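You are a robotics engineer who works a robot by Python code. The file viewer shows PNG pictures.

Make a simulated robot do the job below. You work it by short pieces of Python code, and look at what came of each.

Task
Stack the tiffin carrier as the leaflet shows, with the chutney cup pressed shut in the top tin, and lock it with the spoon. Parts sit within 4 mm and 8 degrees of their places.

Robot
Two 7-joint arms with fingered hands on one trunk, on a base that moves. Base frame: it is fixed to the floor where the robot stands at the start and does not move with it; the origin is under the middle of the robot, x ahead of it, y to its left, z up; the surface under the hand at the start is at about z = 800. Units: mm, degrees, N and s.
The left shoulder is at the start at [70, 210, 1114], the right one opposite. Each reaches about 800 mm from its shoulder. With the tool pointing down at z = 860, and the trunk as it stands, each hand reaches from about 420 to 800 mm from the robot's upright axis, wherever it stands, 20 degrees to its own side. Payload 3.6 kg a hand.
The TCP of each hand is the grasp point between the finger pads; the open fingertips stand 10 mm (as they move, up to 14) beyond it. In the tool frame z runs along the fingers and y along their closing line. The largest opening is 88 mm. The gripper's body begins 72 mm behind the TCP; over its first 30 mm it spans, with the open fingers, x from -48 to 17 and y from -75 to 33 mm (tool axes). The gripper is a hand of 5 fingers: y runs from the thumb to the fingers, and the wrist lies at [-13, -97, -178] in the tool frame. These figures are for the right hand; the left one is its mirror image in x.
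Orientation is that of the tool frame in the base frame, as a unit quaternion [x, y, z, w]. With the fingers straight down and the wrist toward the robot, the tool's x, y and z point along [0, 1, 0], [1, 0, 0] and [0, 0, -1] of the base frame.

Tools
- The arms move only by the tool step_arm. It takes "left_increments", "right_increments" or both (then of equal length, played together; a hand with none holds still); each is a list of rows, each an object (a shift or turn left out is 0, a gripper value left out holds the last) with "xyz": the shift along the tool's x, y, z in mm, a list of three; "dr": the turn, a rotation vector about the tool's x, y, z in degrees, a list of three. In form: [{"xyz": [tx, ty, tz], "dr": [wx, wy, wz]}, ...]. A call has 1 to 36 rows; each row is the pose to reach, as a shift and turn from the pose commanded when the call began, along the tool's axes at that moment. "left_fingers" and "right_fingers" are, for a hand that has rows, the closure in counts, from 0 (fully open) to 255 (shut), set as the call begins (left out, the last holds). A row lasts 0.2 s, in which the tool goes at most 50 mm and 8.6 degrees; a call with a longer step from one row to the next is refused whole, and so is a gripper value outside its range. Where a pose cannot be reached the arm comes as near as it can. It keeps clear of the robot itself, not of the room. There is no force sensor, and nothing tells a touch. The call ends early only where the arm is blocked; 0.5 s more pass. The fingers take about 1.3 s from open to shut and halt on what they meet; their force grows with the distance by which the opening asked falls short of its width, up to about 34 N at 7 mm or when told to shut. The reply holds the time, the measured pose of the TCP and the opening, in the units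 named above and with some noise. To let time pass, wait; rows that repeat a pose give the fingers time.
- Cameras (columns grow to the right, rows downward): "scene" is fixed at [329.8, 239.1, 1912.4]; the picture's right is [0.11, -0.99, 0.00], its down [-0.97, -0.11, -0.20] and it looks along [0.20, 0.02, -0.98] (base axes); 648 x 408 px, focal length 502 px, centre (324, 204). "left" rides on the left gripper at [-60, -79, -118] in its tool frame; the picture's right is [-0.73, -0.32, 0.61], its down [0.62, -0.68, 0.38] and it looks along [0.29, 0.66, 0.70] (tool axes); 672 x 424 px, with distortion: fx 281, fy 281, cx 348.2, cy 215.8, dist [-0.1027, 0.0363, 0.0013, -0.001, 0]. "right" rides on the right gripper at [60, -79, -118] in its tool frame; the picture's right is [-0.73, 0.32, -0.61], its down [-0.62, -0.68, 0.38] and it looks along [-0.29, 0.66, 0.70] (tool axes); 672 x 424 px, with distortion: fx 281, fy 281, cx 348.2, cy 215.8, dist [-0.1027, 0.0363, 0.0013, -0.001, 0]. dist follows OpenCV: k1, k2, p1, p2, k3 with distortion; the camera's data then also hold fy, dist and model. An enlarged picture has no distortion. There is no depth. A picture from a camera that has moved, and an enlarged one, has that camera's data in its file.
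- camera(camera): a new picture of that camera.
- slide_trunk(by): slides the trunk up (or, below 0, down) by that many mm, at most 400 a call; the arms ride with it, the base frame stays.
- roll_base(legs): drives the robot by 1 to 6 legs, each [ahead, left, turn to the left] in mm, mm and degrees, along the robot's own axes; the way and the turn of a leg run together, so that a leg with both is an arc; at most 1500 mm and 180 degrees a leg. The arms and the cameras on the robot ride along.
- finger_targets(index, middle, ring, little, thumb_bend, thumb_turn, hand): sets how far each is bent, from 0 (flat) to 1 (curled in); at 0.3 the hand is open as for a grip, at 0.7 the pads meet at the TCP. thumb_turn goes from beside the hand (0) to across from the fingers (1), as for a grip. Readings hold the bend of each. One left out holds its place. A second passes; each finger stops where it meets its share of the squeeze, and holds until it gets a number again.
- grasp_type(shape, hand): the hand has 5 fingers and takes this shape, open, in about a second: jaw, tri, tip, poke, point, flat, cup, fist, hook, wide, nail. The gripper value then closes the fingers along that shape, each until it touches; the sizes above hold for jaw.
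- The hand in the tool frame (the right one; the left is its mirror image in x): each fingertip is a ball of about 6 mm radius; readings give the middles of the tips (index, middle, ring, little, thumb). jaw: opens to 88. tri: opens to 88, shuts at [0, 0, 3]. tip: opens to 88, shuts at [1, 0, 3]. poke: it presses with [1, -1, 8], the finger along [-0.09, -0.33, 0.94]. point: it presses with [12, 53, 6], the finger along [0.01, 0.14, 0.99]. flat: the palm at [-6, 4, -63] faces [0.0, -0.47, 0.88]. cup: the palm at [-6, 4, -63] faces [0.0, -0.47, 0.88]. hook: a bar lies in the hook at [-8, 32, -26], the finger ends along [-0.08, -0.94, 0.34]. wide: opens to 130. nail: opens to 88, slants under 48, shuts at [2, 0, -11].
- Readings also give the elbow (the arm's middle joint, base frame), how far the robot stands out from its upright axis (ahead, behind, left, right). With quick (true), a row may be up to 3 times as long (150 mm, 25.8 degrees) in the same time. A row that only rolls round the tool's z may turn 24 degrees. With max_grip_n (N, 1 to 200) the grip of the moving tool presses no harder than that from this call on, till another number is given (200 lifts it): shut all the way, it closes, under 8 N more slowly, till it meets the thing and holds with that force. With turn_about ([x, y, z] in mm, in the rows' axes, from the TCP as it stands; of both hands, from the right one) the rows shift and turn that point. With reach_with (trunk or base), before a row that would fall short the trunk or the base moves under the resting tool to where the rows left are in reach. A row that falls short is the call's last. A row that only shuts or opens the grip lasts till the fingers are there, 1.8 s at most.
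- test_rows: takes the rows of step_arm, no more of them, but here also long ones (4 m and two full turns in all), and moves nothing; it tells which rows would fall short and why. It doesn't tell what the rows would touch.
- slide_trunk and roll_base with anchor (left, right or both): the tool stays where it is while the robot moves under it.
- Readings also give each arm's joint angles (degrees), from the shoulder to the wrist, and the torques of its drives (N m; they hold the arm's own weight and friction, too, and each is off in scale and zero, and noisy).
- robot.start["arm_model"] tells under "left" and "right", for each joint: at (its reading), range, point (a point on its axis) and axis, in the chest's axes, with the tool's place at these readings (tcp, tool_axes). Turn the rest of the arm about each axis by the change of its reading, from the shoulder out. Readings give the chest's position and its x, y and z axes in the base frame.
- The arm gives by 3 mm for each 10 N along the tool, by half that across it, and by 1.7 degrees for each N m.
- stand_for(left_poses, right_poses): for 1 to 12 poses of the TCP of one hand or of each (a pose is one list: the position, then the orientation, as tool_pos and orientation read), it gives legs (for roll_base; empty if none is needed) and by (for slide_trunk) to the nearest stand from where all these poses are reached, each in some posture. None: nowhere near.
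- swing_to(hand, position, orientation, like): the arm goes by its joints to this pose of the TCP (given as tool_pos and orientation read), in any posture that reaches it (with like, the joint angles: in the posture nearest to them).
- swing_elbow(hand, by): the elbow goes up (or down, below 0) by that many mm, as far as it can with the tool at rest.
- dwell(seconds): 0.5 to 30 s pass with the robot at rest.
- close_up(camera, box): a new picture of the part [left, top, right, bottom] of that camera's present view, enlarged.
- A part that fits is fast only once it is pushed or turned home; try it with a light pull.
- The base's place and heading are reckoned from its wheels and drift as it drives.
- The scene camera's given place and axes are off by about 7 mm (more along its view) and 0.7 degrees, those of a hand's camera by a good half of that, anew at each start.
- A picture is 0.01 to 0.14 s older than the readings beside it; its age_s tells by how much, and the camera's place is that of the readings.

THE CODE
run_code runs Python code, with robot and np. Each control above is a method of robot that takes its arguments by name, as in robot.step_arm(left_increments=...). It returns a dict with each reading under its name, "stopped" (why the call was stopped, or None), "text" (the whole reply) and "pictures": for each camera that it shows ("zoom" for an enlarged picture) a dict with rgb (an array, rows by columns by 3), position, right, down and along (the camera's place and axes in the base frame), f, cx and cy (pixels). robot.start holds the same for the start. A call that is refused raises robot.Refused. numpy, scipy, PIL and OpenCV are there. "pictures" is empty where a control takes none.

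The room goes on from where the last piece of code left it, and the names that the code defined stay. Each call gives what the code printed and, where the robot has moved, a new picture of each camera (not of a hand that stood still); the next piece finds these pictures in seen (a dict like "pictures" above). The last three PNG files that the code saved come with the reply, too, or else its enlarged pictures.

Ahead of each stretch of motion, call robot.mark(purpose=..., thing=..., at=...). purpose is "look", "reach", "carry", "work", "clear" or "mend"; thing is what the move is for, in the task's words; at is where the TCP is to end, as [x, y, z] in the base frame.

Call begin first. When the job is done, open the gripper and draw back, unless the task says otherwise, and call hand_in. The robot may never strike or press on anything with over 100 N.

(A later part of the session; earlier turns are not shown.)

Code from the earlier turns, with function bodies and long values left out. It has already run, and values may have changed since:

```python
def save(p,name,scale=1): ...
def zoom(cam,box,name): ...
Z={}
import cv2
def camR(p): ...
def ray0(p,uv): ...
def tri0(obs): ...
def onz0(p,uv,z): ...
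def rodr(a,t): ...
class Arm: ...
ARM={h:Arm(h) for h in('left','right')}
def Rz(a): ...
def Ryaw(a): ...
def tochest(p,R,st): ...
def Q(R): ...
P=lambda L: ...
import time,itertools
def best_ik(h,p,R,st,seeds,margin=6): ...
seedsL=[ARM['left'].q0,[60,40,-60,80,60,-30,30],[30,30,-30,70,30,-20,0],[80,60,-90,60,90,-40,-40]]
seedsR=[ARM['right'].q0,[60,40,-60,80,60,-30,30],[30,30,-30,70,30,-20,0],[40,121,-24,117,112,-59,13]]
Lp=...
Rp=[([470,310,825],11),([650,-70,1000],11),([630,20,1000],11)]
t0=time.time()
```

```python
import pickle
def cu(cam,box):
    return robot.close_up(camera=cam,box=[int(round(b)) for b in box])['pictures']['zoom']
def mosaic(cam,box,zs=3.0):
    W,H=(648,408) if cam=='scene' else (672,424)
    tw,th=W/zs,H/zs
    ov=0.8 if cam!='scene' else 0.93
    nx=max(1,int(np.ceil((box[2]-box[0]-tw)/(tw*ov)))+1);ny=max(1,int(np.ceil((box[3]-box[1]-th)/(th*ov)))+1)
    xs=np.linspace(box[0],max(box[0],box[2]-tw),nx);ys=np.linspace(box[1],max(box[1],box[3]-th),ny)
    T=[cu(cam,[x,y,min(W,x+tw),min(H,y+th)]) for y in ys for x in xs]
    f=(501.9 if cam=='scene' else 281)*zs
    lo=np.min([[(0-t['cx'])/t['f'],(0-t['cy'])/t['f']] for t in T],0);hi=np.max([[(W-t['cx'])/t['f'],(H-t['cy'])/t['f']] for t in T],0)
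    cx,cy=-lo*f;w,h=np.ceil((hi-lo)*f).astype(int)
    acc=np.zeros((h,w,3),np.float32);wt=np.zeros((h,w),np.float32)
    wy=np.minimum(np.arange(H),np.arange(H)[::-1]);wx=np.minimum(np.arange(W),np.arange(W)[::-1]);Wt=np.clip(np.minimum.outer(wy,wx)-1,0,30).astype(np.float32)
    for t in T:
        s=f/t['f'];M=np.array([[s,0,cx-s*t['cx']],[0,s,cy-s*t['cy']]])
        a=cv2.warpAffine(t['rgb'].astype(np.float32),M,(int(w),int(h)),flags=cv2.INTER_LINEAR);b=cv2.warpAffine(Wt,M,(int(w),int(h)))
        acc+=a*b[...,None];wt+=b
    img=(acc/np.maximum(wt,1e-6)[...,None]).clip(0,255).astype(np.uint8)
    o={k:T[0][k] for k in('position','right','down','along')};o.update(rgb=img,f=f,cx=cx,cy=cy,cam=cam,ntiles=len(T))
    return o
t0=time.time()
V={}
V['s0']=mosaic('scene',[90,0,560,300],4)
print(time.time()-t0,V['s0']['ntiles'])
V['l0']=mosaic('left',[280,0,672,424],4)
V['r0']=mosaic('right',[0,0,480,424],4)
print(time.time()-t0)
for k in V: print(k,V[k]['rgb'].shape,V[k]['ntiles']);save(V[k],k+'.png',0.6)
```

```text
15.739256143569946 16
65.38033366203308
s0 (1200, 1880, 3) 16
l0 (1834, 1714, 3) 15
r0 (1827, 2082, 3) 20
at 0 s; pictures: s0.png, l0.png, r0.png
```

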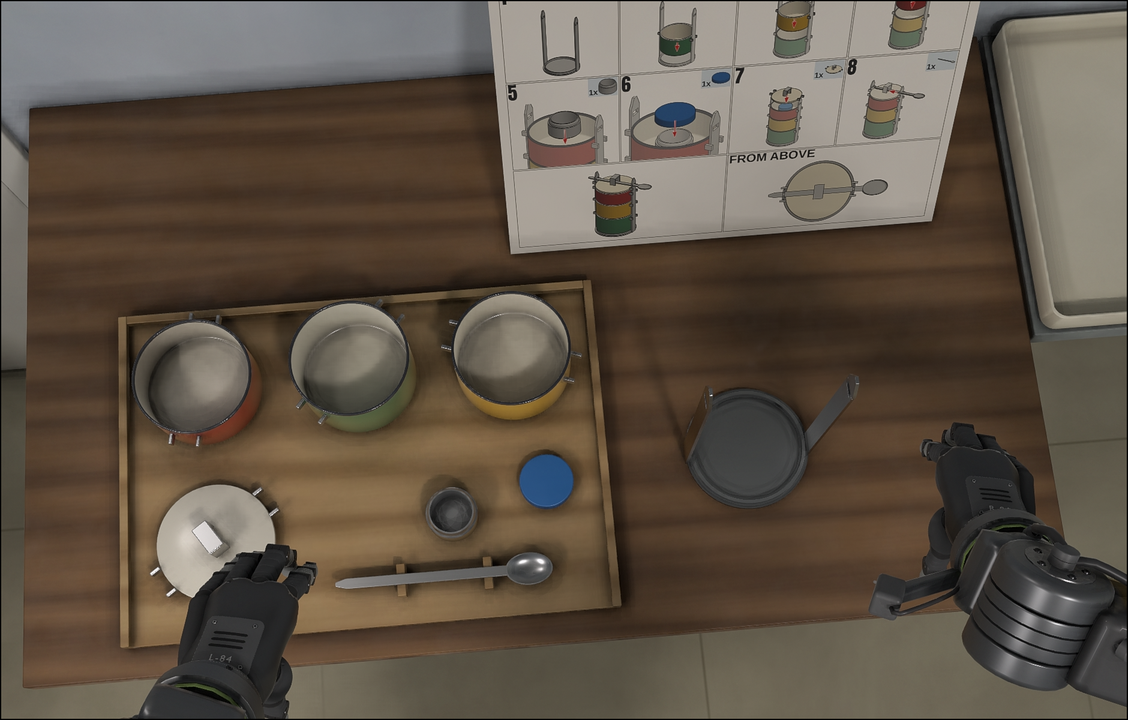

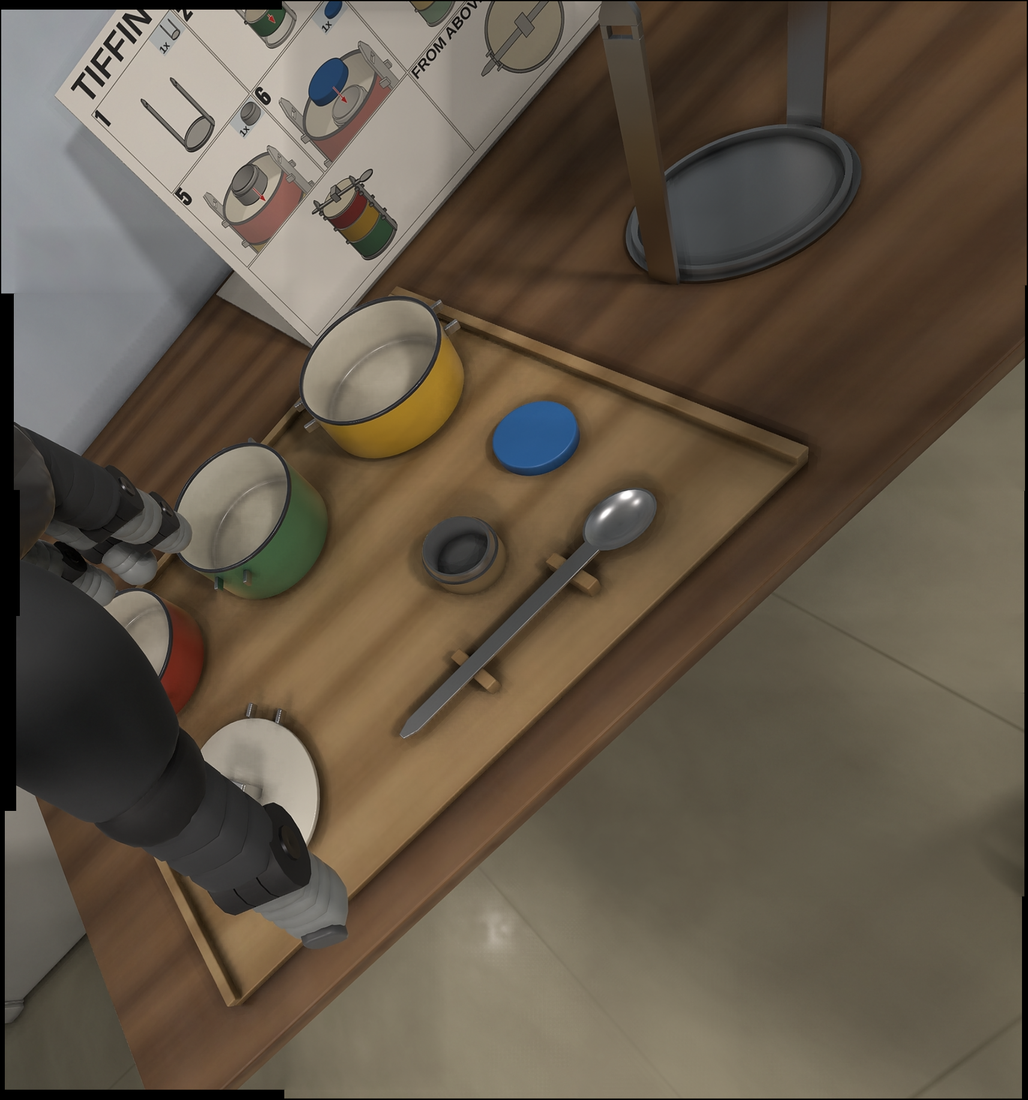

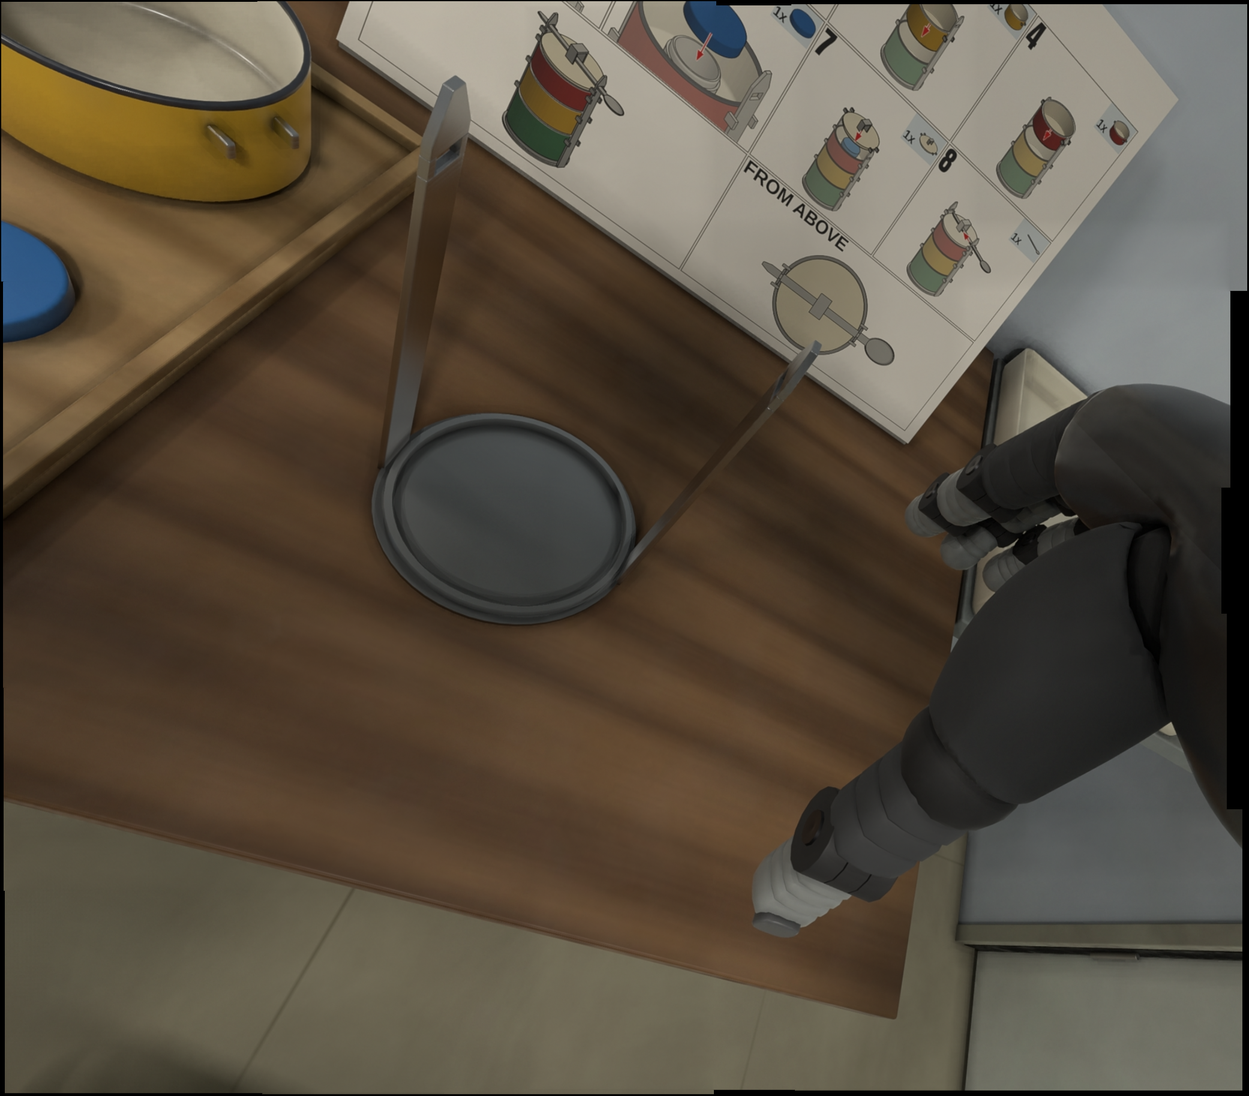

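```python
lib=r'''
import numpy as np,cv2
from PIL import Image
from scipy.spatial.transform import Rotation as Rot
from scipy.optimize import least_squares
from scipy.ndimage import map_coordinates,gaussian_filter1d
PAR={};PRI={};OBS={}
def addp(n,v,s=None,mean=None):
    PAR[n]=np.array(v,float).ravel()
    PRI[n]=((PAR[n].copy() if mean is None else np.array(mean,float).ravel()),np.ones(len(PAR[n]))*(1e3 if s is None else np.array(s,float)))
def rv(v):
    v=np.radians(v);t=np.sqrt(v@v)
    if t<1e-12:return np.eye(3)
    a=v/t;K=np.array([[0,-a[2],a[1]],[a[2],0,-a[0]],[-a[1],a[0],0]]);return np.eye(3)+np.sin(t)*K+(1-np.cos(t))*K@K
def Rz(a):
    c,s=np.cos(np.radians(a)),np.sin(np.radians(a));return np.array([[c,-s,0],[s,c,0],[0,0,1.]])
def nomR(v):
    if '_R' not in v:
        R=np.array([v['right'],v['down'],v['along']]).T;U,_,W=np.linalg.svd(R);v['_R']=U@W
    return v['_R']
def pose(v,P=None):
    P=PAR if P is None else P
    R=nomR(v);t=np.array(v['position'],float)
    d=P['d'+v['cam']];t=t+R@d[:3];R=R@rv(d[3:])
    if v.get('noise'):
        n=P[v['noise']];t=t+n[:3];R=rv(n[3:])@R
    if v.get('base'):
        b=P[v['base']];Rb=Rz(b[2]);t=Rb@t+[b[0],b[1],0];R=Rb@R
    return t,R
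def proj(v,X,P=None):
    t,R=pose(v,P);c=(np.atleast_2d(X)-t)@R
    return c[:,:2]/c[:,2:]*v['f']+[v['cx'],v['cy']]
def ray(v,uv,P=None):
    t,R=pose(v,P);uv=np.atleast_2d(np.array(uv,float));d=np.c_[(uv-[v['cx'],v['cy']])/v['f'],np.ones(len(uv))]@R.T
    return t,d/np.linalg.norm(d,axis=1)[:,None]
def onz(v,uv,z):
    t,d=ray(v,uv);return (t+d*((z-t[2])/d[:,2])[:,None]).squeeze()
def tri(obs):
    A=np.zeros((3,3));b=np.zeros(3);rs=[]
    for v,uv in obs:
        o,d=ray(v,uv);d=d[0];M=np.eye(3)-np.outer(d,d);A+=M;b+=M@o;rs.append((o,M))
    X=np.linalg.solve(A,b);return X,[round(float(np.linalg.norm(M@(X-o))),2) for o,M in rs]
def smooth(v):
    if '_g' not in v: v['_g']=cv2.GaussianBlur(v['rgb'].astype(np.float32),(0,0),0.8)
    return v['_g']
def measure(v,curve,ts,w=6,mode='edge',thr=2.0,hw=None):
    """curve(P,ts)->Nx3. mode: edge (colour), +/- (brighter along/against the normal), dark (middle of a dark band of half width hw mm)"""
    ts=np.array(ts,float);X=curve(PAR,ts);u=proj(v,X);u2=proj(v,curve(PAR,ts+1e-3));tg=u2-u;tg/=np.linalg.norm(tg,axis=1)[:,None]
    n=np.c_[-tg[:,1],tg[:,0]];g=smooth(v);H,W=g.shape[:2];out=[]
    t0,R0=pose(v);dep=((X-t0)@R0)[:,2]
    for i in range(len(ts)):
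        h=0 if hw is None else hw*v['f']/dep[i]
        L=w+h*1.5+3;s=np.arange(-L,L+.01,0.25)
        pts=u[i]+s[:,None,None]*n[i]+np.array([-2,-1,0,1,2.])[None,:,None]*tg[i]
        if dep[i]<10 or pts[...,0].min()<1 or pts[...,1].min()<1 or pts[...,0].max()>W-2 or pts[...,1].max()>H-2: continue
        pr=np.stack([map_coordinates(g[...,c],[pts[...,1],pts[...,0]],order=1).mean(1) for c in range(3)],1)
        if pr.sum(1).min()<3: continue
        d=gaussian_filter1d(pr,2.5,axis=0,order=1)*4;dl=d.mean(1)
        if mode=='edge': sc=np.linalg.norm(d,axis=1)/1.7
        elif mode=='+': sc=dl
        elif mode=='-': sc=-dl
        elif callable(mode): sc=mode(d)
        elif mode=='dark':
            best=None
            for k in (0.75,0.85,1,1.15,1.3):
                a=np.interp(s+h*k,s,dl);b=-np.interp(s-h*k,s,dl);c=np.sqrt(np.clip(a,0,None)*np.clip(b,0,None))
                best=c if best is None else np.maximum(best,c)
            sc=best
        sc=np.where(np.abs(s)<=w,sc,-1e9);k=int(np.argmax(sc))
        if sc[k]<thr or abs(s[k])>w-0.4: continue
        out.append((ts[i],*(u[i]+s[k]*n[i]),*n[i]))
    return np.array(out).reshape(-1,5)
def add_edge(key,v,curve,ts,sig=0.7,**kw):
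    m=measure(v,curve,ts,**kw)
    if len(m)==0: OBS.pop(key,None);return 0
    wgt=min(1,np.sqrt(20/len(m)))/sig
    def res(P): return ((proj(v,curve(P,m[:,0]),P)-m[:,1:3])*m[:,3:5]).sum(1)
    OBS[key]=dict(res=res,w=wgt,sig=sig,v=v,pts=m[:,1:3],redo=(v,curve,ts,sig,kw));return len(m)
def add_pt(key,v,fn,uv,sig=1.2):
    uv=np.atleast_2d(np.array(uv,float))
    OBS[key]=dict(res=lambda P:(proj(v,fn(P),P)-uv).ravel(),w=1/sig,sig=sig,v=v,pts=uv)
def redo(keys=None,**over):
    for k in list(OBS if keys is None else keys):
        if k in OBS and 'redo' in OBS[k]:
            v,c,ts,sig,kw=OBS[k]['redo'];add_edge(k,v,c,ts,sig,**{**kw,**over})
class Spy(dict):
    def __getitem__(s,k): s.used.add(k);return dict.__getitem__(s,k)
def solve(free=None,keys=None,it=12,show=True):
    keys=list(OBS) if keys is None else keys
    dep={}
    for k in keys:
        s=Spy(PAR);s.used=set();OBS[k]['res'](s);dep[k]=s.used
    used=set().union(*dep.values())
    free=[n for n in (PAR if free is None else free) if n in used]
    keys=[k for k in keys if dep[k]&set(free)]
    off={};N=0
    for n in free: off[n]=N;N+=len(PAR[n])
    for _ in range(it):
        H=np.zeros((N,N));g=np.zeros(N)
        for k in keys:
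            o=OBS[k];r=o['res'](PAR);w=o['w']/np.sqrt(1+(r/(2*o['sig']))**2) if _>1 else o['w']/np.sqrt(1+np.abs(r/(6*o['sig'])))
            idx=[];J=[]
            for n in dep[k]:
                if n not in off: continue
                for j in range(len(PAR[n])):
                    PAR[n][j]+=1e-3;J.append((o['res'](PAR)-r)*1e3*w);PAR[n][j]-=1e-3;idx.append(off[n]+j)
            J=np.array(J);H[np.ix_(idx,idx)]+=J@J.T;g[idx]+=J@(r*w)
        for n in free:
            m,s=PRI[n];i=np.arange(off[n],off[n]+len(m));H[i,i]+=1/s**2;g[i]+=(PAR[n]-m)/s**2
        dx=-np.linalg.solve(H,g)
        for n in free: PAR[n]+=dx[off[n]:off[n]+len(PAR[n])]
        if np.abs(dx).max()<0.01 and _>2:break
    C=np.sqrt(np.diag(np.linalg.inv(H)));SD={n:C[off[n]:off[n]+len(PAR[n])] for n in free}
    if show:
        for n in free:
            if show is True or n in show: print(n,PAR[n],'+-',SD[n])
    return SD
def report(keys=None,pre=None):
    print('; '.join('%s n%d %.2f'%(k,len(r),np.median(np.abs(r))) for k in (keys or OBS) if k in OBS and (pre is None or k.startswith(pre)) for r in [OBS[k]['res'](PAR)]))
def overlay(v,curves=(),name='o.png',box=None,scale=None,pts=True,grid=0):
    H,W=v['rgb'].shape[:2];box=[0,0,W,H] if box is None else [max(0,int(box[0])),max(0,int(box[1])),min(W,int(box[2])),min(H,int(box[3]))]
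    scale=scale or min(1200/(box[2]-box[0]),1000/(box[3]-box[1]))
    im=v['rgb'][box[1]:box[3],box[0]:box[2]]
    im=(255*(im/255.)**0.75).astype(np.uint8)
    im=cv2.resize(im,None,fx=scale,fy=scale,interpolation=cv2.INTER_CUBIC if scale>1 else cv2.INTER_AREA)
    T=lambda u:np.clip(((u-box[:2]+.5)*scale-.5)*16,-1e6,1e6).round().astype(np.int32)
    for X in curves:
        X=np.atleast_2d(X);u=T(proj(v,X))
        if len(X)==1: cv2.circle(im,tuple(int(a) for a in u[0]),48,(255,0,255),1,cv2.LINE_AA,4)
        else: cv2.polylines(im,[u],False,(0,255,255),1,cv2.LINE_AA,4)
    if pts:
        for o in OBS.values():
            if o.get('v') is v:
                for u in T(o['pts']): cv2.circle(im,tuple(int(a) for a in u),20,(255,40,40),-1,cv2.LINE_AA,4)
    if grid:
        for x in range(-(-box[0]//grid)*grid,box[2],grid):
            a=int((x-box[0]+.5)*scale);cv2.line(im,(a,0),(a,10),(255,255,0),1);cv2.putText(im,str(x),(a+2,20),0,.4,(255,255,0),1)
        for y in range(-(-box[1]//grid)*grid,box[3],grid):
            a=int((y-box[1]+.5)*scale);cv2.line(im,(0,a),(10,a),(255,255,0),1);cv2.putText(im,str(y),(12,a+4),0,.4,(255,255,0),1)
    if name: Image.fromarray(im).save(name)
    return im
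def bbox(v,X,m=30):
    u=proj(v,np.vstack([np.atleast_2d(x) for x in X]));return [*(u.min(0)-m),*(u.max(0)+m)]
def circ(c,r,t):
    t=np.radians(t);return np.c_[c[0]+r*np.cos(t),c[1]+r*np.sin(t),c[2]+0*t]
def seg(a,b,t): return np.array(a)+np.array(t)[:,None]*(np.array(b)-np.array(a))
A360=np.arange(0,361,4.)
'''
open('lib.py','w').write(lib);exec(lib)
addp('dscene',np.zeros(6),[6,6,10,.6,.6,.6]);addp('dleft',np.zeros(6),[3,3,3,.35,.35,.35]);addp('dright',np.zeros(6),[3,3,3,.35,.35,.35])
def reg(name,v,base=None):
    V[name]=v
    if v['cam']!='scene':
        v['noise']='n_'+name;addp('n_'+name,np.zeros(6),[.4,.4,.4,.08,.08,.08])
    v['base']=base;return v
for k in('s0','l0','r0'):reg(k,V[k])
# leaflet: rough homographies from picks (0.6 scale)
s=1/0.6
sc={'bl':(518,247),'bm':(723,232),'br':(927,217),'ml':(512,171),'mm':(727,155),'mr':(941,139),'tl':(505,84),'tm':(733,67),'tr':(957,50),'m1':(623,163),'m3':(837,147)}
lf={'bl':(315,324),'bm':(475,151),'ml':(240,254),'mm':(405,76),'tl':(167,189)}
rt={'bl':(358,39),'bm':(682,268),'br':(903,426),'mm':(748,153),'mr':(974,341),'tm':(826,26),'tr':(1057,241),'m3':(873,255)}
def leaf_match(vn,Hm,mask_polys=()):
    v=V[vn];ref=cv2.cvtColor(V['s0']['rgb'],cv2.COLOR_RGB2GRAY)[:440]
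    wv=cv2.warpPerspective(cv2.GaussianBlur(cv2.cvtColor(v['rgb'],cv2.COLOR_RGB2GRAY),(0,0),0.8),Hm,(ref.shape[1],440),flags=cv2.INTER_LINEAR|cv2.WARP_INVERSE_MAP)
    m=np.zeros_like(ref);cv2.fillPoly(m,[np.array([[830,14],[1615,14],[1545,360],[860,412]])],255)
    p=cv2.goodFeaturesToTrack(ref,150,0.02,18,mask=m).reshape(-1,2).round().astype(int);A=[];B=[]
    for x,y in p:
        r=12;R_=r+7
        if y<R_ or y>440-R_-1: continue
        w_=wv[y-R_:y+R_+1,x-R_:x+R_+1]
        if w_.min()<3:continue
        c=cv2.matchTemplate(w_,ref[y-r:y+r+1,x-r:x+r+1],cv2.TM_CCOEFF_NORMED);j,i=np.unravel_index(c.argmax(),c.shape)
        if c.max()<0.8 or i in(0,14) or j in(0,14):continue
        dx=.5*(c[j,i-1]-c[j,i+1])/(c[j,i-1]-2*c[j,i]+c[j,i+1]);dy=.5*(c[j-1,i]-c[j+1,i])/(c[j-1,i]-2*c[j,i]+c[j+1,i])
        A.append((x,y));B.append((x+i-7+dx,y+j-7+dy))
    if len(A)<4: return np.zeros((0,2)),np.zeros((0,2))
    A=np.array(A,float);B=cv2.perspectiveTransform(np.array(B)[None],Hm)[0];return A,B
LM={}
for vn,pk in(('l0',lf),('r0',rt)):
    Hm,_=cv2.findHomography(np.array([sc[k] for k in pk])*s,np.array([pk[k] for k in pk])*s)
    for i in range(2):
        A,B=leaf_match(vn,Hm);Hm,inl=cv2.findHomography(A,B,cv2.RANSAC,2.0)
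    inl=inl.ravel()>0;LM[vn]=(A[inl],B[inl]);print(vn,len(A),inl.sum(),np.std(cv2.perspectiveTransform(A[inl][None],Hm)[0]-B[inl],0))
Xs=np.array([tri([(V['s0'],a),(V['r0'],b)])[0] for a,b in zip(*LM['r0'])]);c=Xs.mean(0);n=np.linalg.svd(Xs-c)[2][2];print(c,n)
```

```text
l0 75 75 [0.25 0.25]
r0 92 92 [0.11 0.12]
[876.35 106.57 920.39] [ 0.82  0.13 -0.55]
at 0 s; pictures: none, as the robot has not moved
```

```python
addp('leaf',[876,9,-34],[100,20,20])
def leafX(P,A):
    x0,az,el=P['leaf'];n=np.array([np.cos(np.radians(el))*np.cos(np.radians(az)),np.cos(np.radians(el))*np.sin(np.radians(az)),np.sin(np.radians(el))])
    t,d=ray(V['s0'],A,P);return t+d*(((np.array([x0,106,920])-t)@n)/(d@n))[:,None]
def add_leaf(vn,A,B):
    add_pt('leaf_'+vn,V[vn],lambda P:leafX(P,A),B,sig=0.6);OBS['leaf_'+vn]['w']*=min(1,np.sqrt(25/len(A)))
for vn in LM: add_leaf(vn,*LM[vn])
def free_pt(n,obs,sig=2.0,s=1):
    if n not in PAR: addp(n,tri([(V[k],np.array(u)*s) for k,u in obs])[0])
    for k,u in obs: add_pt(n+'_'+k,V[k],lambda P:P[n],np.array(u)*s,sig)
s=1/0.6
free_pt('tFR',[('s0',(622,606)),('l0',(808,447))],3,s)
free_pt('tBR',[('s0',(591,281)),('l0',(397,287))],3,s)
free_pt('tFL',[('s0',(121,648)),('l0',(228,1000))],4,s)
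free_pt('sptip',[('s0',(335,583)),('l0',(403,736))],3,s)
free_pt('tipL',[('s0',(709,389)),('r0',(453,80))],3,s)
free_pt('tipR',[('s0',(853,377)),('r0',(816,345))],3,s)
free_pt('cap0',[('s0',(547,479)),('l0',(534,434))],3,s)
free_pt('yel0',[('s0',(511,349)),('l0',(371,361))],3,s)
free_pt('gr0',[('s0',(350,358)),('l0',(234,508))],3,s)
free_pt('fb0',[('s0',(748,447)),('l0',(744,198)),('r0',(506,513))],5,s)
solve();report()
```

```text
dscene [-2.92 -3.03  4.06  0.67  0.07  0.03] +- [3.33 3.9  6.62 0.24 0.21 0.23]
dleft [-0.49 -0.6  -1.84 -0.   -0.14 -0.18] +- [2.44 2.56 2.24 0.24 0.23 0.22]
dright [-0.8   0.85  1.1  -0.24 -0.06  0.08] +- [2.44 2.45 2.53 0.26 0.23 0.23]
n_l0 [-0.01 -0.01  0.03 -0.   -0.01  0.01] +- [0.4  0.4  0.4  0.08 0.08 0.08]
n_r0 [-0.   -0.   -0.03  0.    0.01 -0.01] +- [0.4  0.4  0.4  0.08 0.08 0.08]
leaf [911.83  11.07 -30.07] +- [7.16 0.28 0.24]
tFR [467.94 201.71 815.2 ] +- [3.19 3.07 6.22]
tBR [776.04 263.16 816.36] +- [5.51 3.27 6.01]
tFL [381.44 645.13 816.46] +- [ 3.74  7.51 11.04]
sptip [457.98 461.97 818.98] +- [3.91 4.02 9.29]
tipL [ 621.17  157.95 1000.98] +- [3.49 2.69 3.44]
tipR [ 644.95   43.59 1000.49] +- [3.97 2.94 3.73]
cap0 [576.44 281.96 816.2 ] +- [4.03 2.97 6.3 ]
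yel0 [683.36 325.85 861.33] +- [4.71 3.12 5.53]
gr0 [658.01 470.4  863.77] +- [4.75 3.9  5.88]
fb0 [621.57 100.58 815.91] +- [3.85 3.11 5.2 ]
leaf_l0 n150 0.11; leaf_r0 n184 0.05; tFR_s0 n2 1.67; tFR_l0 n2 0.61; tBR_s0 n2 0.73; tBR_l0 n2 0.54; tFL_s0 n2 4.39; tFL_l0 n2 1.85; sptip_s0 n2 0.89; sptip_l0 n2 0.75; tipL_s0 n2 1.17; tipL_r0 n2 0.29; tipR_s0 n2 2.26; tipR_r0 n2 0.81; cap0_s0 n2 0.52; cap0_l0 n2 0.27; yel0_s0 n2 1.72; yel0_l0 n2 1.21; gr0_s0 n2 1.03; gr0_l0 n2 1.09; fb0_s0 n2 7.58; fb0_l0 n2 2.52; fb0_r0 n2 1.64
at 0 s; pictures: none, as the robot has not moved
```

```python
for k in list(OBS):
    if k.split('_')[0] in('fb0','yel0','gr0','cap0'): OBS.pop(k)
r=onz(V['s0'],np.array([192,376])/.6,855);print(r)
addp('green',[658,470.4,864]);addp('yellow',[683.4,325.9,861]);addp('red',r);addp('rrim',[52.5])
def rimc(n): return lambda P,t:circ(P[n],P['rrim'][0],t)
TS=np.arange(0,360,5.)
for it,w in enumerate((8,4,3)):
    for n in('green','yellow','red'):
        for vn in('s0','l0','r0'):
            if vn=='r0' and n!='yellow':continue
            ts=TS
            if vn=='l0' and n=='red': ts=np.arange(230,350,5.)
            add_edge('rim_%s_%s'%(n,vn),V[vn],rimc(n),ts,mode='dark',hw=1.3,w=w,thr=2.5)
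    solve(show=(it==2))
report()
cs=[rimc(n)(PAR,A360) for n in('green','yellow','red')]
overlay(V['s0'],cs,'a.png',bbox(V['s0'],cs),pts=True)
overlay(V['l0'],[],'b.png',bbox(V['l0'],cs))
```

```text
[627.42 614.21 855.  ]
dscene [-1.48 -3.94  4.24  0.56 -0.06  0.05] +- [2.53 3.15 6.54 0.16 0.12 0.22]
dleft [-1.08 -0.93 -2.17 -0.16 -0.11 -0.07] +- [2.27 2.46 2.16 0.17 0.15 0.18]
dright [-1.55  1.33  1.26 -0.26 -0.22  0.12] +- [2.31 2.27 2.48 0.17 0.17 0.19]
n_l0 [-0.01 -0.01  0.04  0.    0.    0.01] +- [0.4  0.4  0.4  0.08 0.08 0.08]
n_r0 [-0.01 -0.   -0.04  0.01  0.02 -0.01] +- [0.4  0.4  0.4  0.08 0.08 0.08]
leaf [911.75  11.16 -30.19] +- [6.9  0.25 0.16]
tFR [466.72 202.78 815.52] +- [2.83 2.73 6.05]
tBR [774.64 264.17 815.77] +- [5.19 2.97 5.68]
tFL [380.33 645.96 817.57] +- [ 3.36  7.08 10.44]
sptip [456.55 462.65 820.43] +- [3.45 3.68 8.6 ]
tipL [ 620.36  158.53 1000.17] +- [3.31 2.54 3.24]
tipR [644.11  44.19 999.43] +- [3.82 2.83 3.52]
green [654.89 471.76 871.73] +- [3.47 3.37 3.88]
yellow [682.86 328.33 864.47] +- [3.56 2.69 3.91]
red [626.69 615.28 855.73] +- [3.51 4.37 4.05]
rrim [53.05] +- [0.49]
leaf_l0 n150 0.10; leaf_r0 n184 0.06; tFR_s0 n2 1.83; tFR_l0 n2 0.66; tBR_s0 n2 0.72; tBR_l0 n2 0.53; tFL_s0 n2 4.64; tFL_l0 n2 1.90; sptip_s0 n2 0.92; sptip_l0 n2 0.77; tipL_s0 n2 1.10; tipL_r0 n2 0.27; tipR_s0 n2 2.29; tipR_r0 n2 0.81; rim_green_s0 n66 0.19; rim_green_l0 n64 0.17; rim_yellow_s0 n66 0.22; rim_yellow_l0 n72 0.16; rim_yellow_r0 n30 0.25; rim_red_s0 n65 0.55; rim_red_l0 n24 0.10
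at 0 s; pictures: a.png, b.png
```

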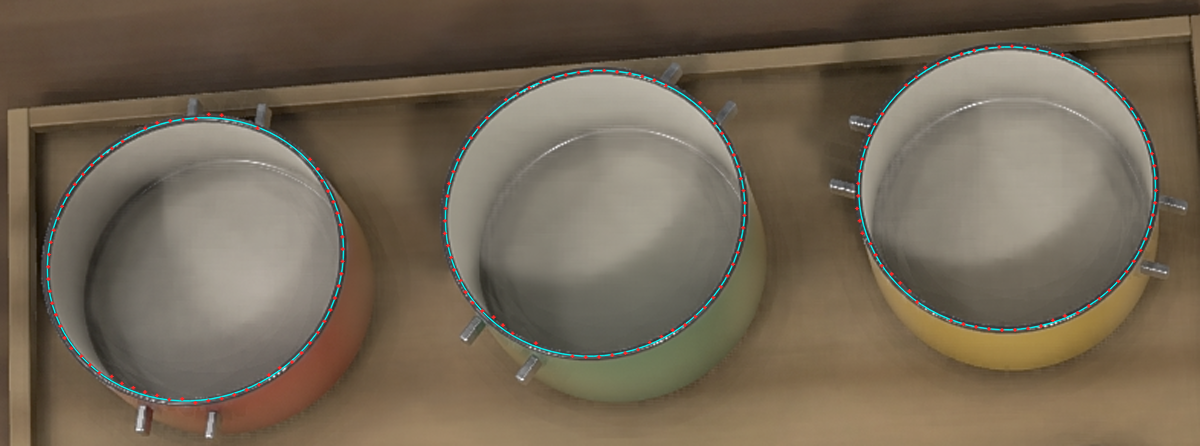

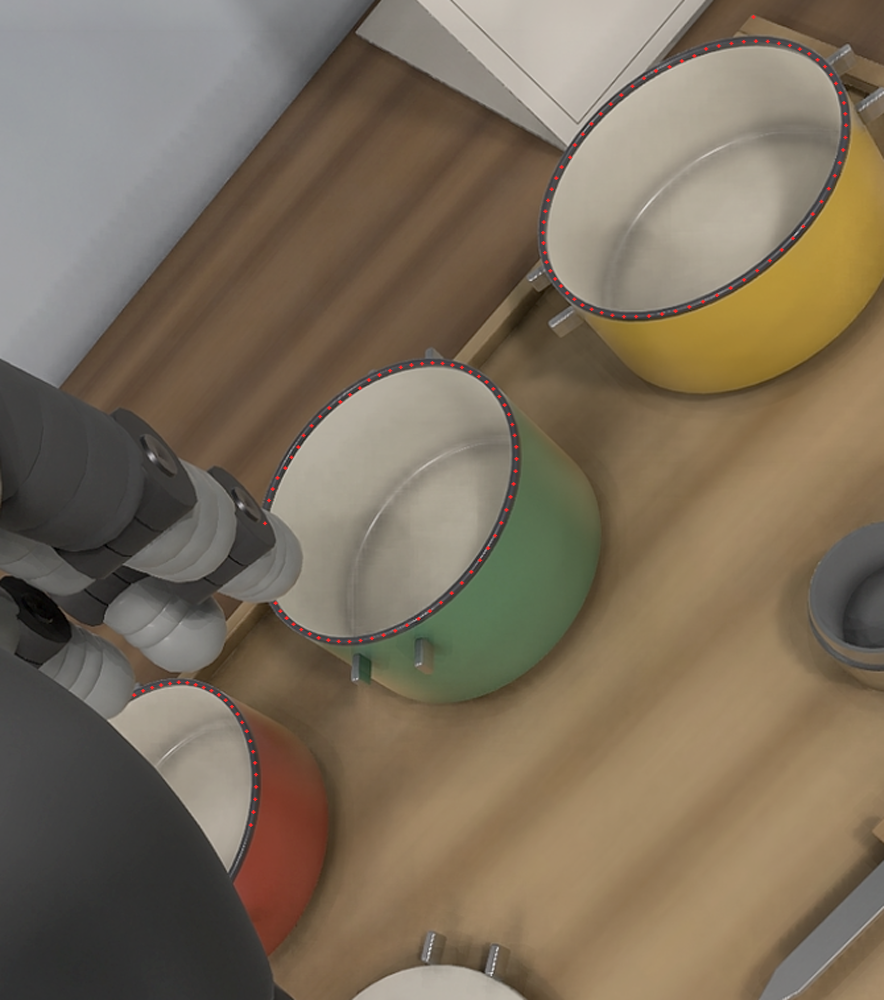

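```python
def asview(p,stop):
    v=dict(p);o=V[stop];v['cam']=o['cam'];v['noise']=o.get('noise');v['base']=o.get('base');v['stop']=stop
    for k in('position','right','down','along'):v[k]=o[k]
    return v
V['r0a']=asview(Z['r_tipL'],'r0');V['r0b']=asview(Z['r_tipR'],'r0');V['r0c']=asview(Z['r_base'],'r0')
addp('frame',[632.2,101.4,11.7]);addp('fd',[56,4,9,1000,3,985,980,972,6.5])  # gap,thick,halfw,ztop,tip halfw,z taper,slot top,slot bottom,slot halfw
def FR(P,a,b,z,fr='frame'):
    x,y,th=P[fr];c,s_=np.cos(np.radians(th)),np.sin(np.radians(th));a,b,z=np.broadcast_arrays(np.array(a,float),np.array(b,float),np.array(z,float))
    return np.c_[(x+b*c-a*s_).ravel(),(y+b*s_+a*c).ravel(),z.ravel()]
def frame_curves(P=None,fr='frame'):
    P=PAR if P is None else P
    g,th,hw,zt,tw,zp,z1,z0,sw=P['fd'];C=[]
    for sg in(1,-1):
        for a in(g,g+th):
            C.append(FR(P,sg*a,[-hw,-hw,-tw,tw,hw,hw],[803,zp,zt,zt,zp,803],fr));C.append(FR(P,sg*a,[-sw,sw,sw,-sw,-sw],[z0,z0,z1,z1,z0],fr))
    return C
def fpt(sg,io,b,z,fr='frame'):
    # io 0 inner/1 outer; b: (index of fd, sign); z: index of fd
    return lambda P:FR(P,sg*(P['fd'][0]+io*P['fd'][1]),b[1]*P['fd'][b[0]],P['fd'][z],fr)
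pk=[((1,1,(4,-1),3),(313,69)),((1,1,(4,1),3),(341,52)),((1,0,(4,1),3),(362,67)),((1,0,(4,-1),3),(333,85)),
((1,0,(8,-1),6),(299,232)),((1,0,(8,1),6),(355,189)),((1,0,(8,-1),7),(295,267)),((1,0,(8,1),7),(350,223)),
((1,0,(2,-1),6),(282,239)),((1,0,(2,1),6),(367,178)),((1,0,(2,-1),7),(277,283)),((1,1,(2,-1),7),(257,272)),((1,1,(2,-1),6),(262,228)),((1,0,(2,1),5),(373,147))]
for i,(a,u) in enumerate(pk): add_pt('fr_r0a_%d'%i,V['r0a'],fpt(*a),u,2)
pk=[((-1,0,(4,1),3),(369,130)),((-1,1,(4,1),3),(385,139)),((-1,1,(4,-1),3),(376,167)),((-1,0,(4,-1),3),(360,157)),((-1,0,(2,-1),7),(253,292)),((-1,1,(2,-1),7),(269,302)),((-1,0,(2,-1),6),(277,267)),((-1,1,(2,-1),6),(292,278))]
for i,(a,u) in enumerate(pk): add_pt('fr_r0b_%d'%i,V['r0b'],fpt(*a),u,2)
for k in list(OBS):
    if k.startswith('tip'):OBS.pop(k)
pk=[((1,0,(4,0),3),(712/.6,389/.6))]
add_pt('fr_s0_0',V['s0'],lambda P:FR(P,[P['fd'][0]+2,-P['fd'][0]-2],0,P['fd'][3]),np.array([(709,389),(853,377)])/.6,3)
def sedge(sg,io,bs,fr='frame'): return lambda P,t:FR(P,sg*(P['fd'][0]+io*P['fd'][1]),bs*P['fd'][2],t,fr)
solve(show=['frame','fd']);report(pre='fr')
C=frame_curves()
for vn,nm in(('s0','a'),('l0','b'),('r0','c')): overlay(V[vn],C,nm+'.png',bbox(V[vn],C,90),grid=50)
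```

```text
frame [632.08 100.9   11.13] +- [3.32 2.55 0.27]
fd [ 57.38   2.55   9.95 999.19   3.04 983.89 979.03 972.49   6.56] +- [0.65 0.11 0.2  3.13 0.15 3.27 3.3  3.35 0.22]
fr_r0a_0 n2 0.61; fr_r0a_1 n2 0.58; fr_r0a_2 n2 0.39; fr_r0a_3 n2 1.57; fr_r0a_4 n2 1.03; fr_r0a_5 n2 1.26; fr_r0a_6 n2 2.82; fr_r0a_7 n2 3.13; fr_r0a_8 n2 2.26; fr_r0a_9 n2 0.91; fr_r0a_10 n2 0.86; fr_r0a_11 n2 2.12; fr_r0a_12 n2 0.10; fr_r0a_13 n2 0.22; fr_r0b_0 n2 0.96; fr_r0b_1 n2 0.70; fr_r0b_2 n2 0.86; fr_r0b_3 n2 0.93; fr_r0b_4 n2 1.06; fr_r0b_5 n2 0.38; fr_r0b_6 n2 0.88; fr_r0b_7 n2 0.57; fr_s0_0 n4 1.33
at 0 s; pictures: a.png, b.png, c.png
```

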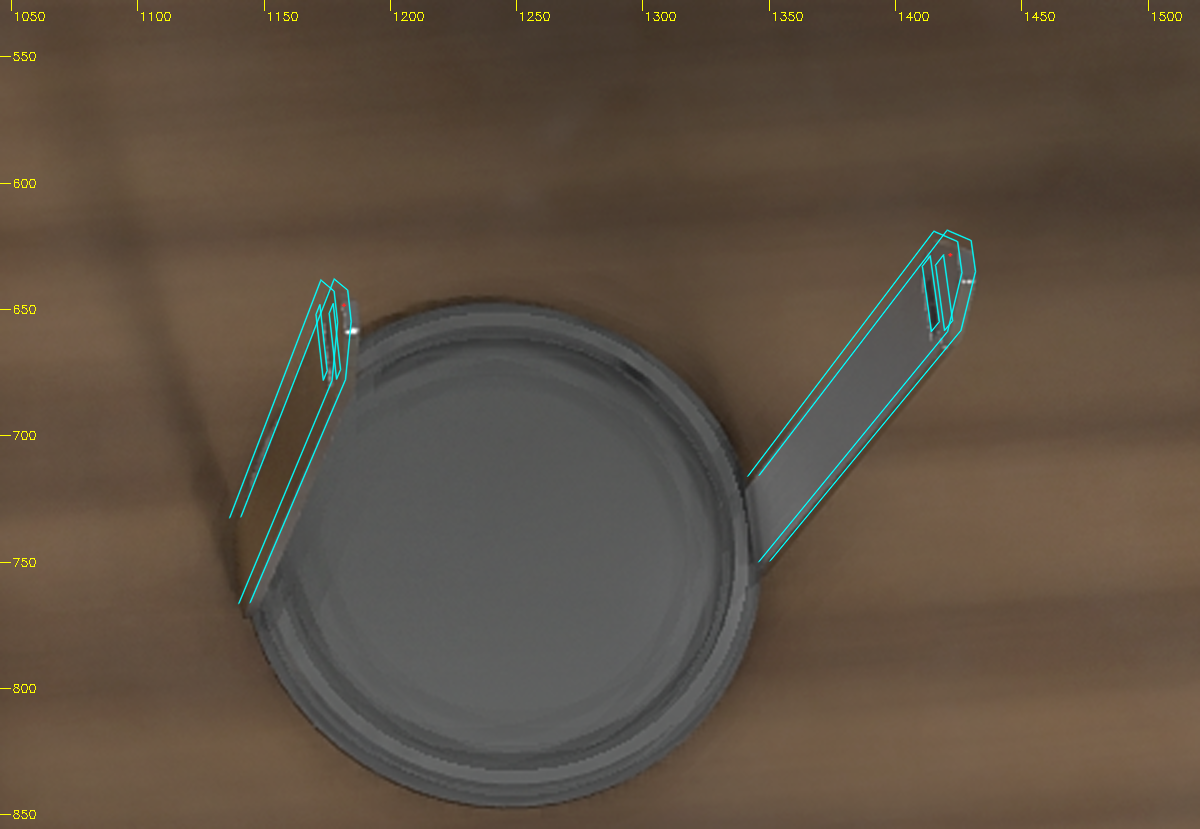

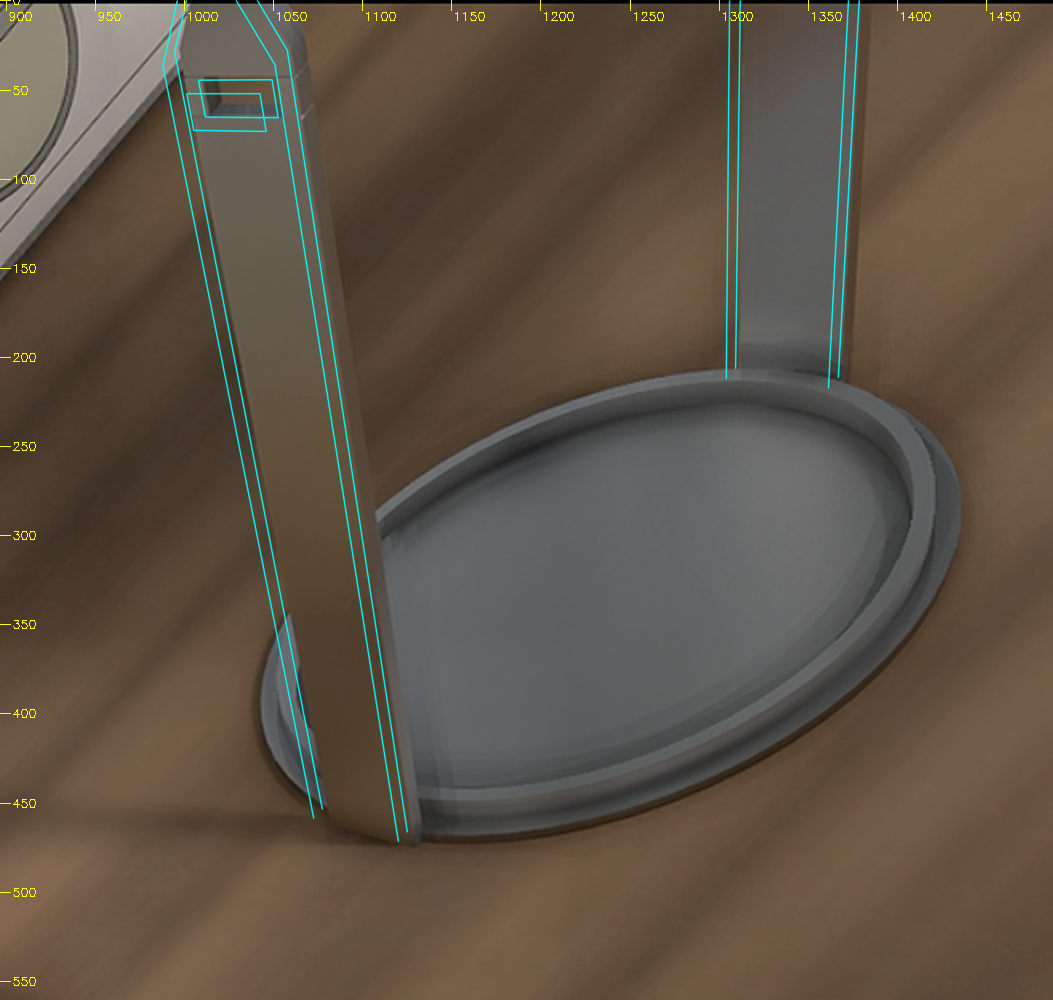

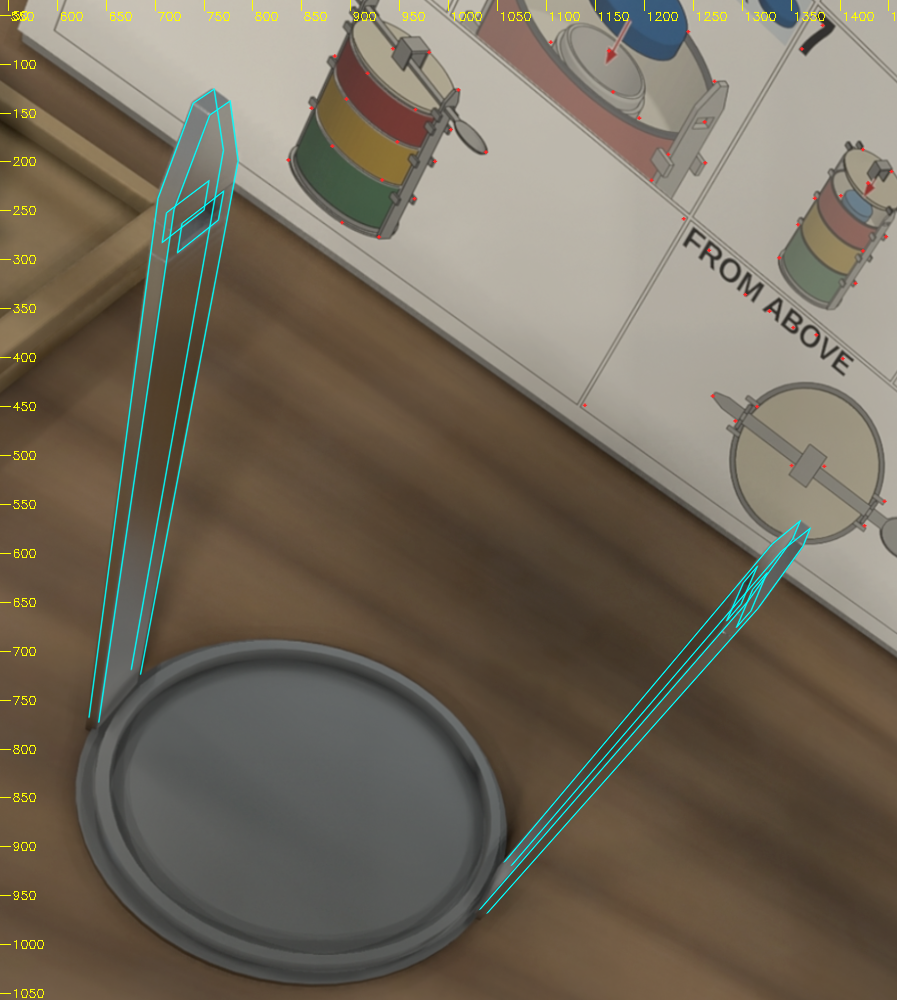

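```python
add_pt('fr_s0_0',V['s0'],lambda P:FR(P,[P['fd'][0]+P['fd'][1]/2,-P['fd'][0]-P['fd'][1]/2],-P['fd'][4],P['fd'][3]),np.array([(1185,658.3),(1429,639)]),0.8)
for i,(a,u) in enumerate([((1,1,(8,1),6),(1010,43)),((1,1,(8,-1),6),(1054,42)),((1,1,(8,1),7),(1012,66)),((1,1,(8,-1),7),(1057,65)),((1,0,(2,-1),7),(1072,57)),((1,1,(2,-1),7),(1065,65))]): add_pt('fr_l0_%d'%i,V['l0'],fpt(*a),u,1.2)
solve(show=['frame','fd'])
addp('ring',[50,54,808,57.5,803]) # ring inner r, outer r, top z, plate r, plate top z
def ringc(i,j,fr='frame'): return lambda P,t:circ([P[fr][0],P[fr][1],P['ring'][j]],P['ring'][i],t)
C=frame_curves()+[ringc(0,2)(PAR,A360),ringc(1,2)(PAR,A360),ringc(3,4)(PAR,A360)]
for vn,nm in(('s0','a'),('l0','b'),('r0c','c')): overlay(V[vn],C,nm+'.png',bbox(V[vn],C,40),grid=50)
```

```text
frame [629.85 100.11  11.15] +- [3.09 2.51 0.26]
fd [  56.65    2.51    9.72 1001.01    2.99  985.97  981.12  974.44    6.85] +- [0.51 0.1  0.17 2.91 0.14 3.03 3.04 3.08 0.16]
at 0 s; pictures: a.png, b.png, c.png
```

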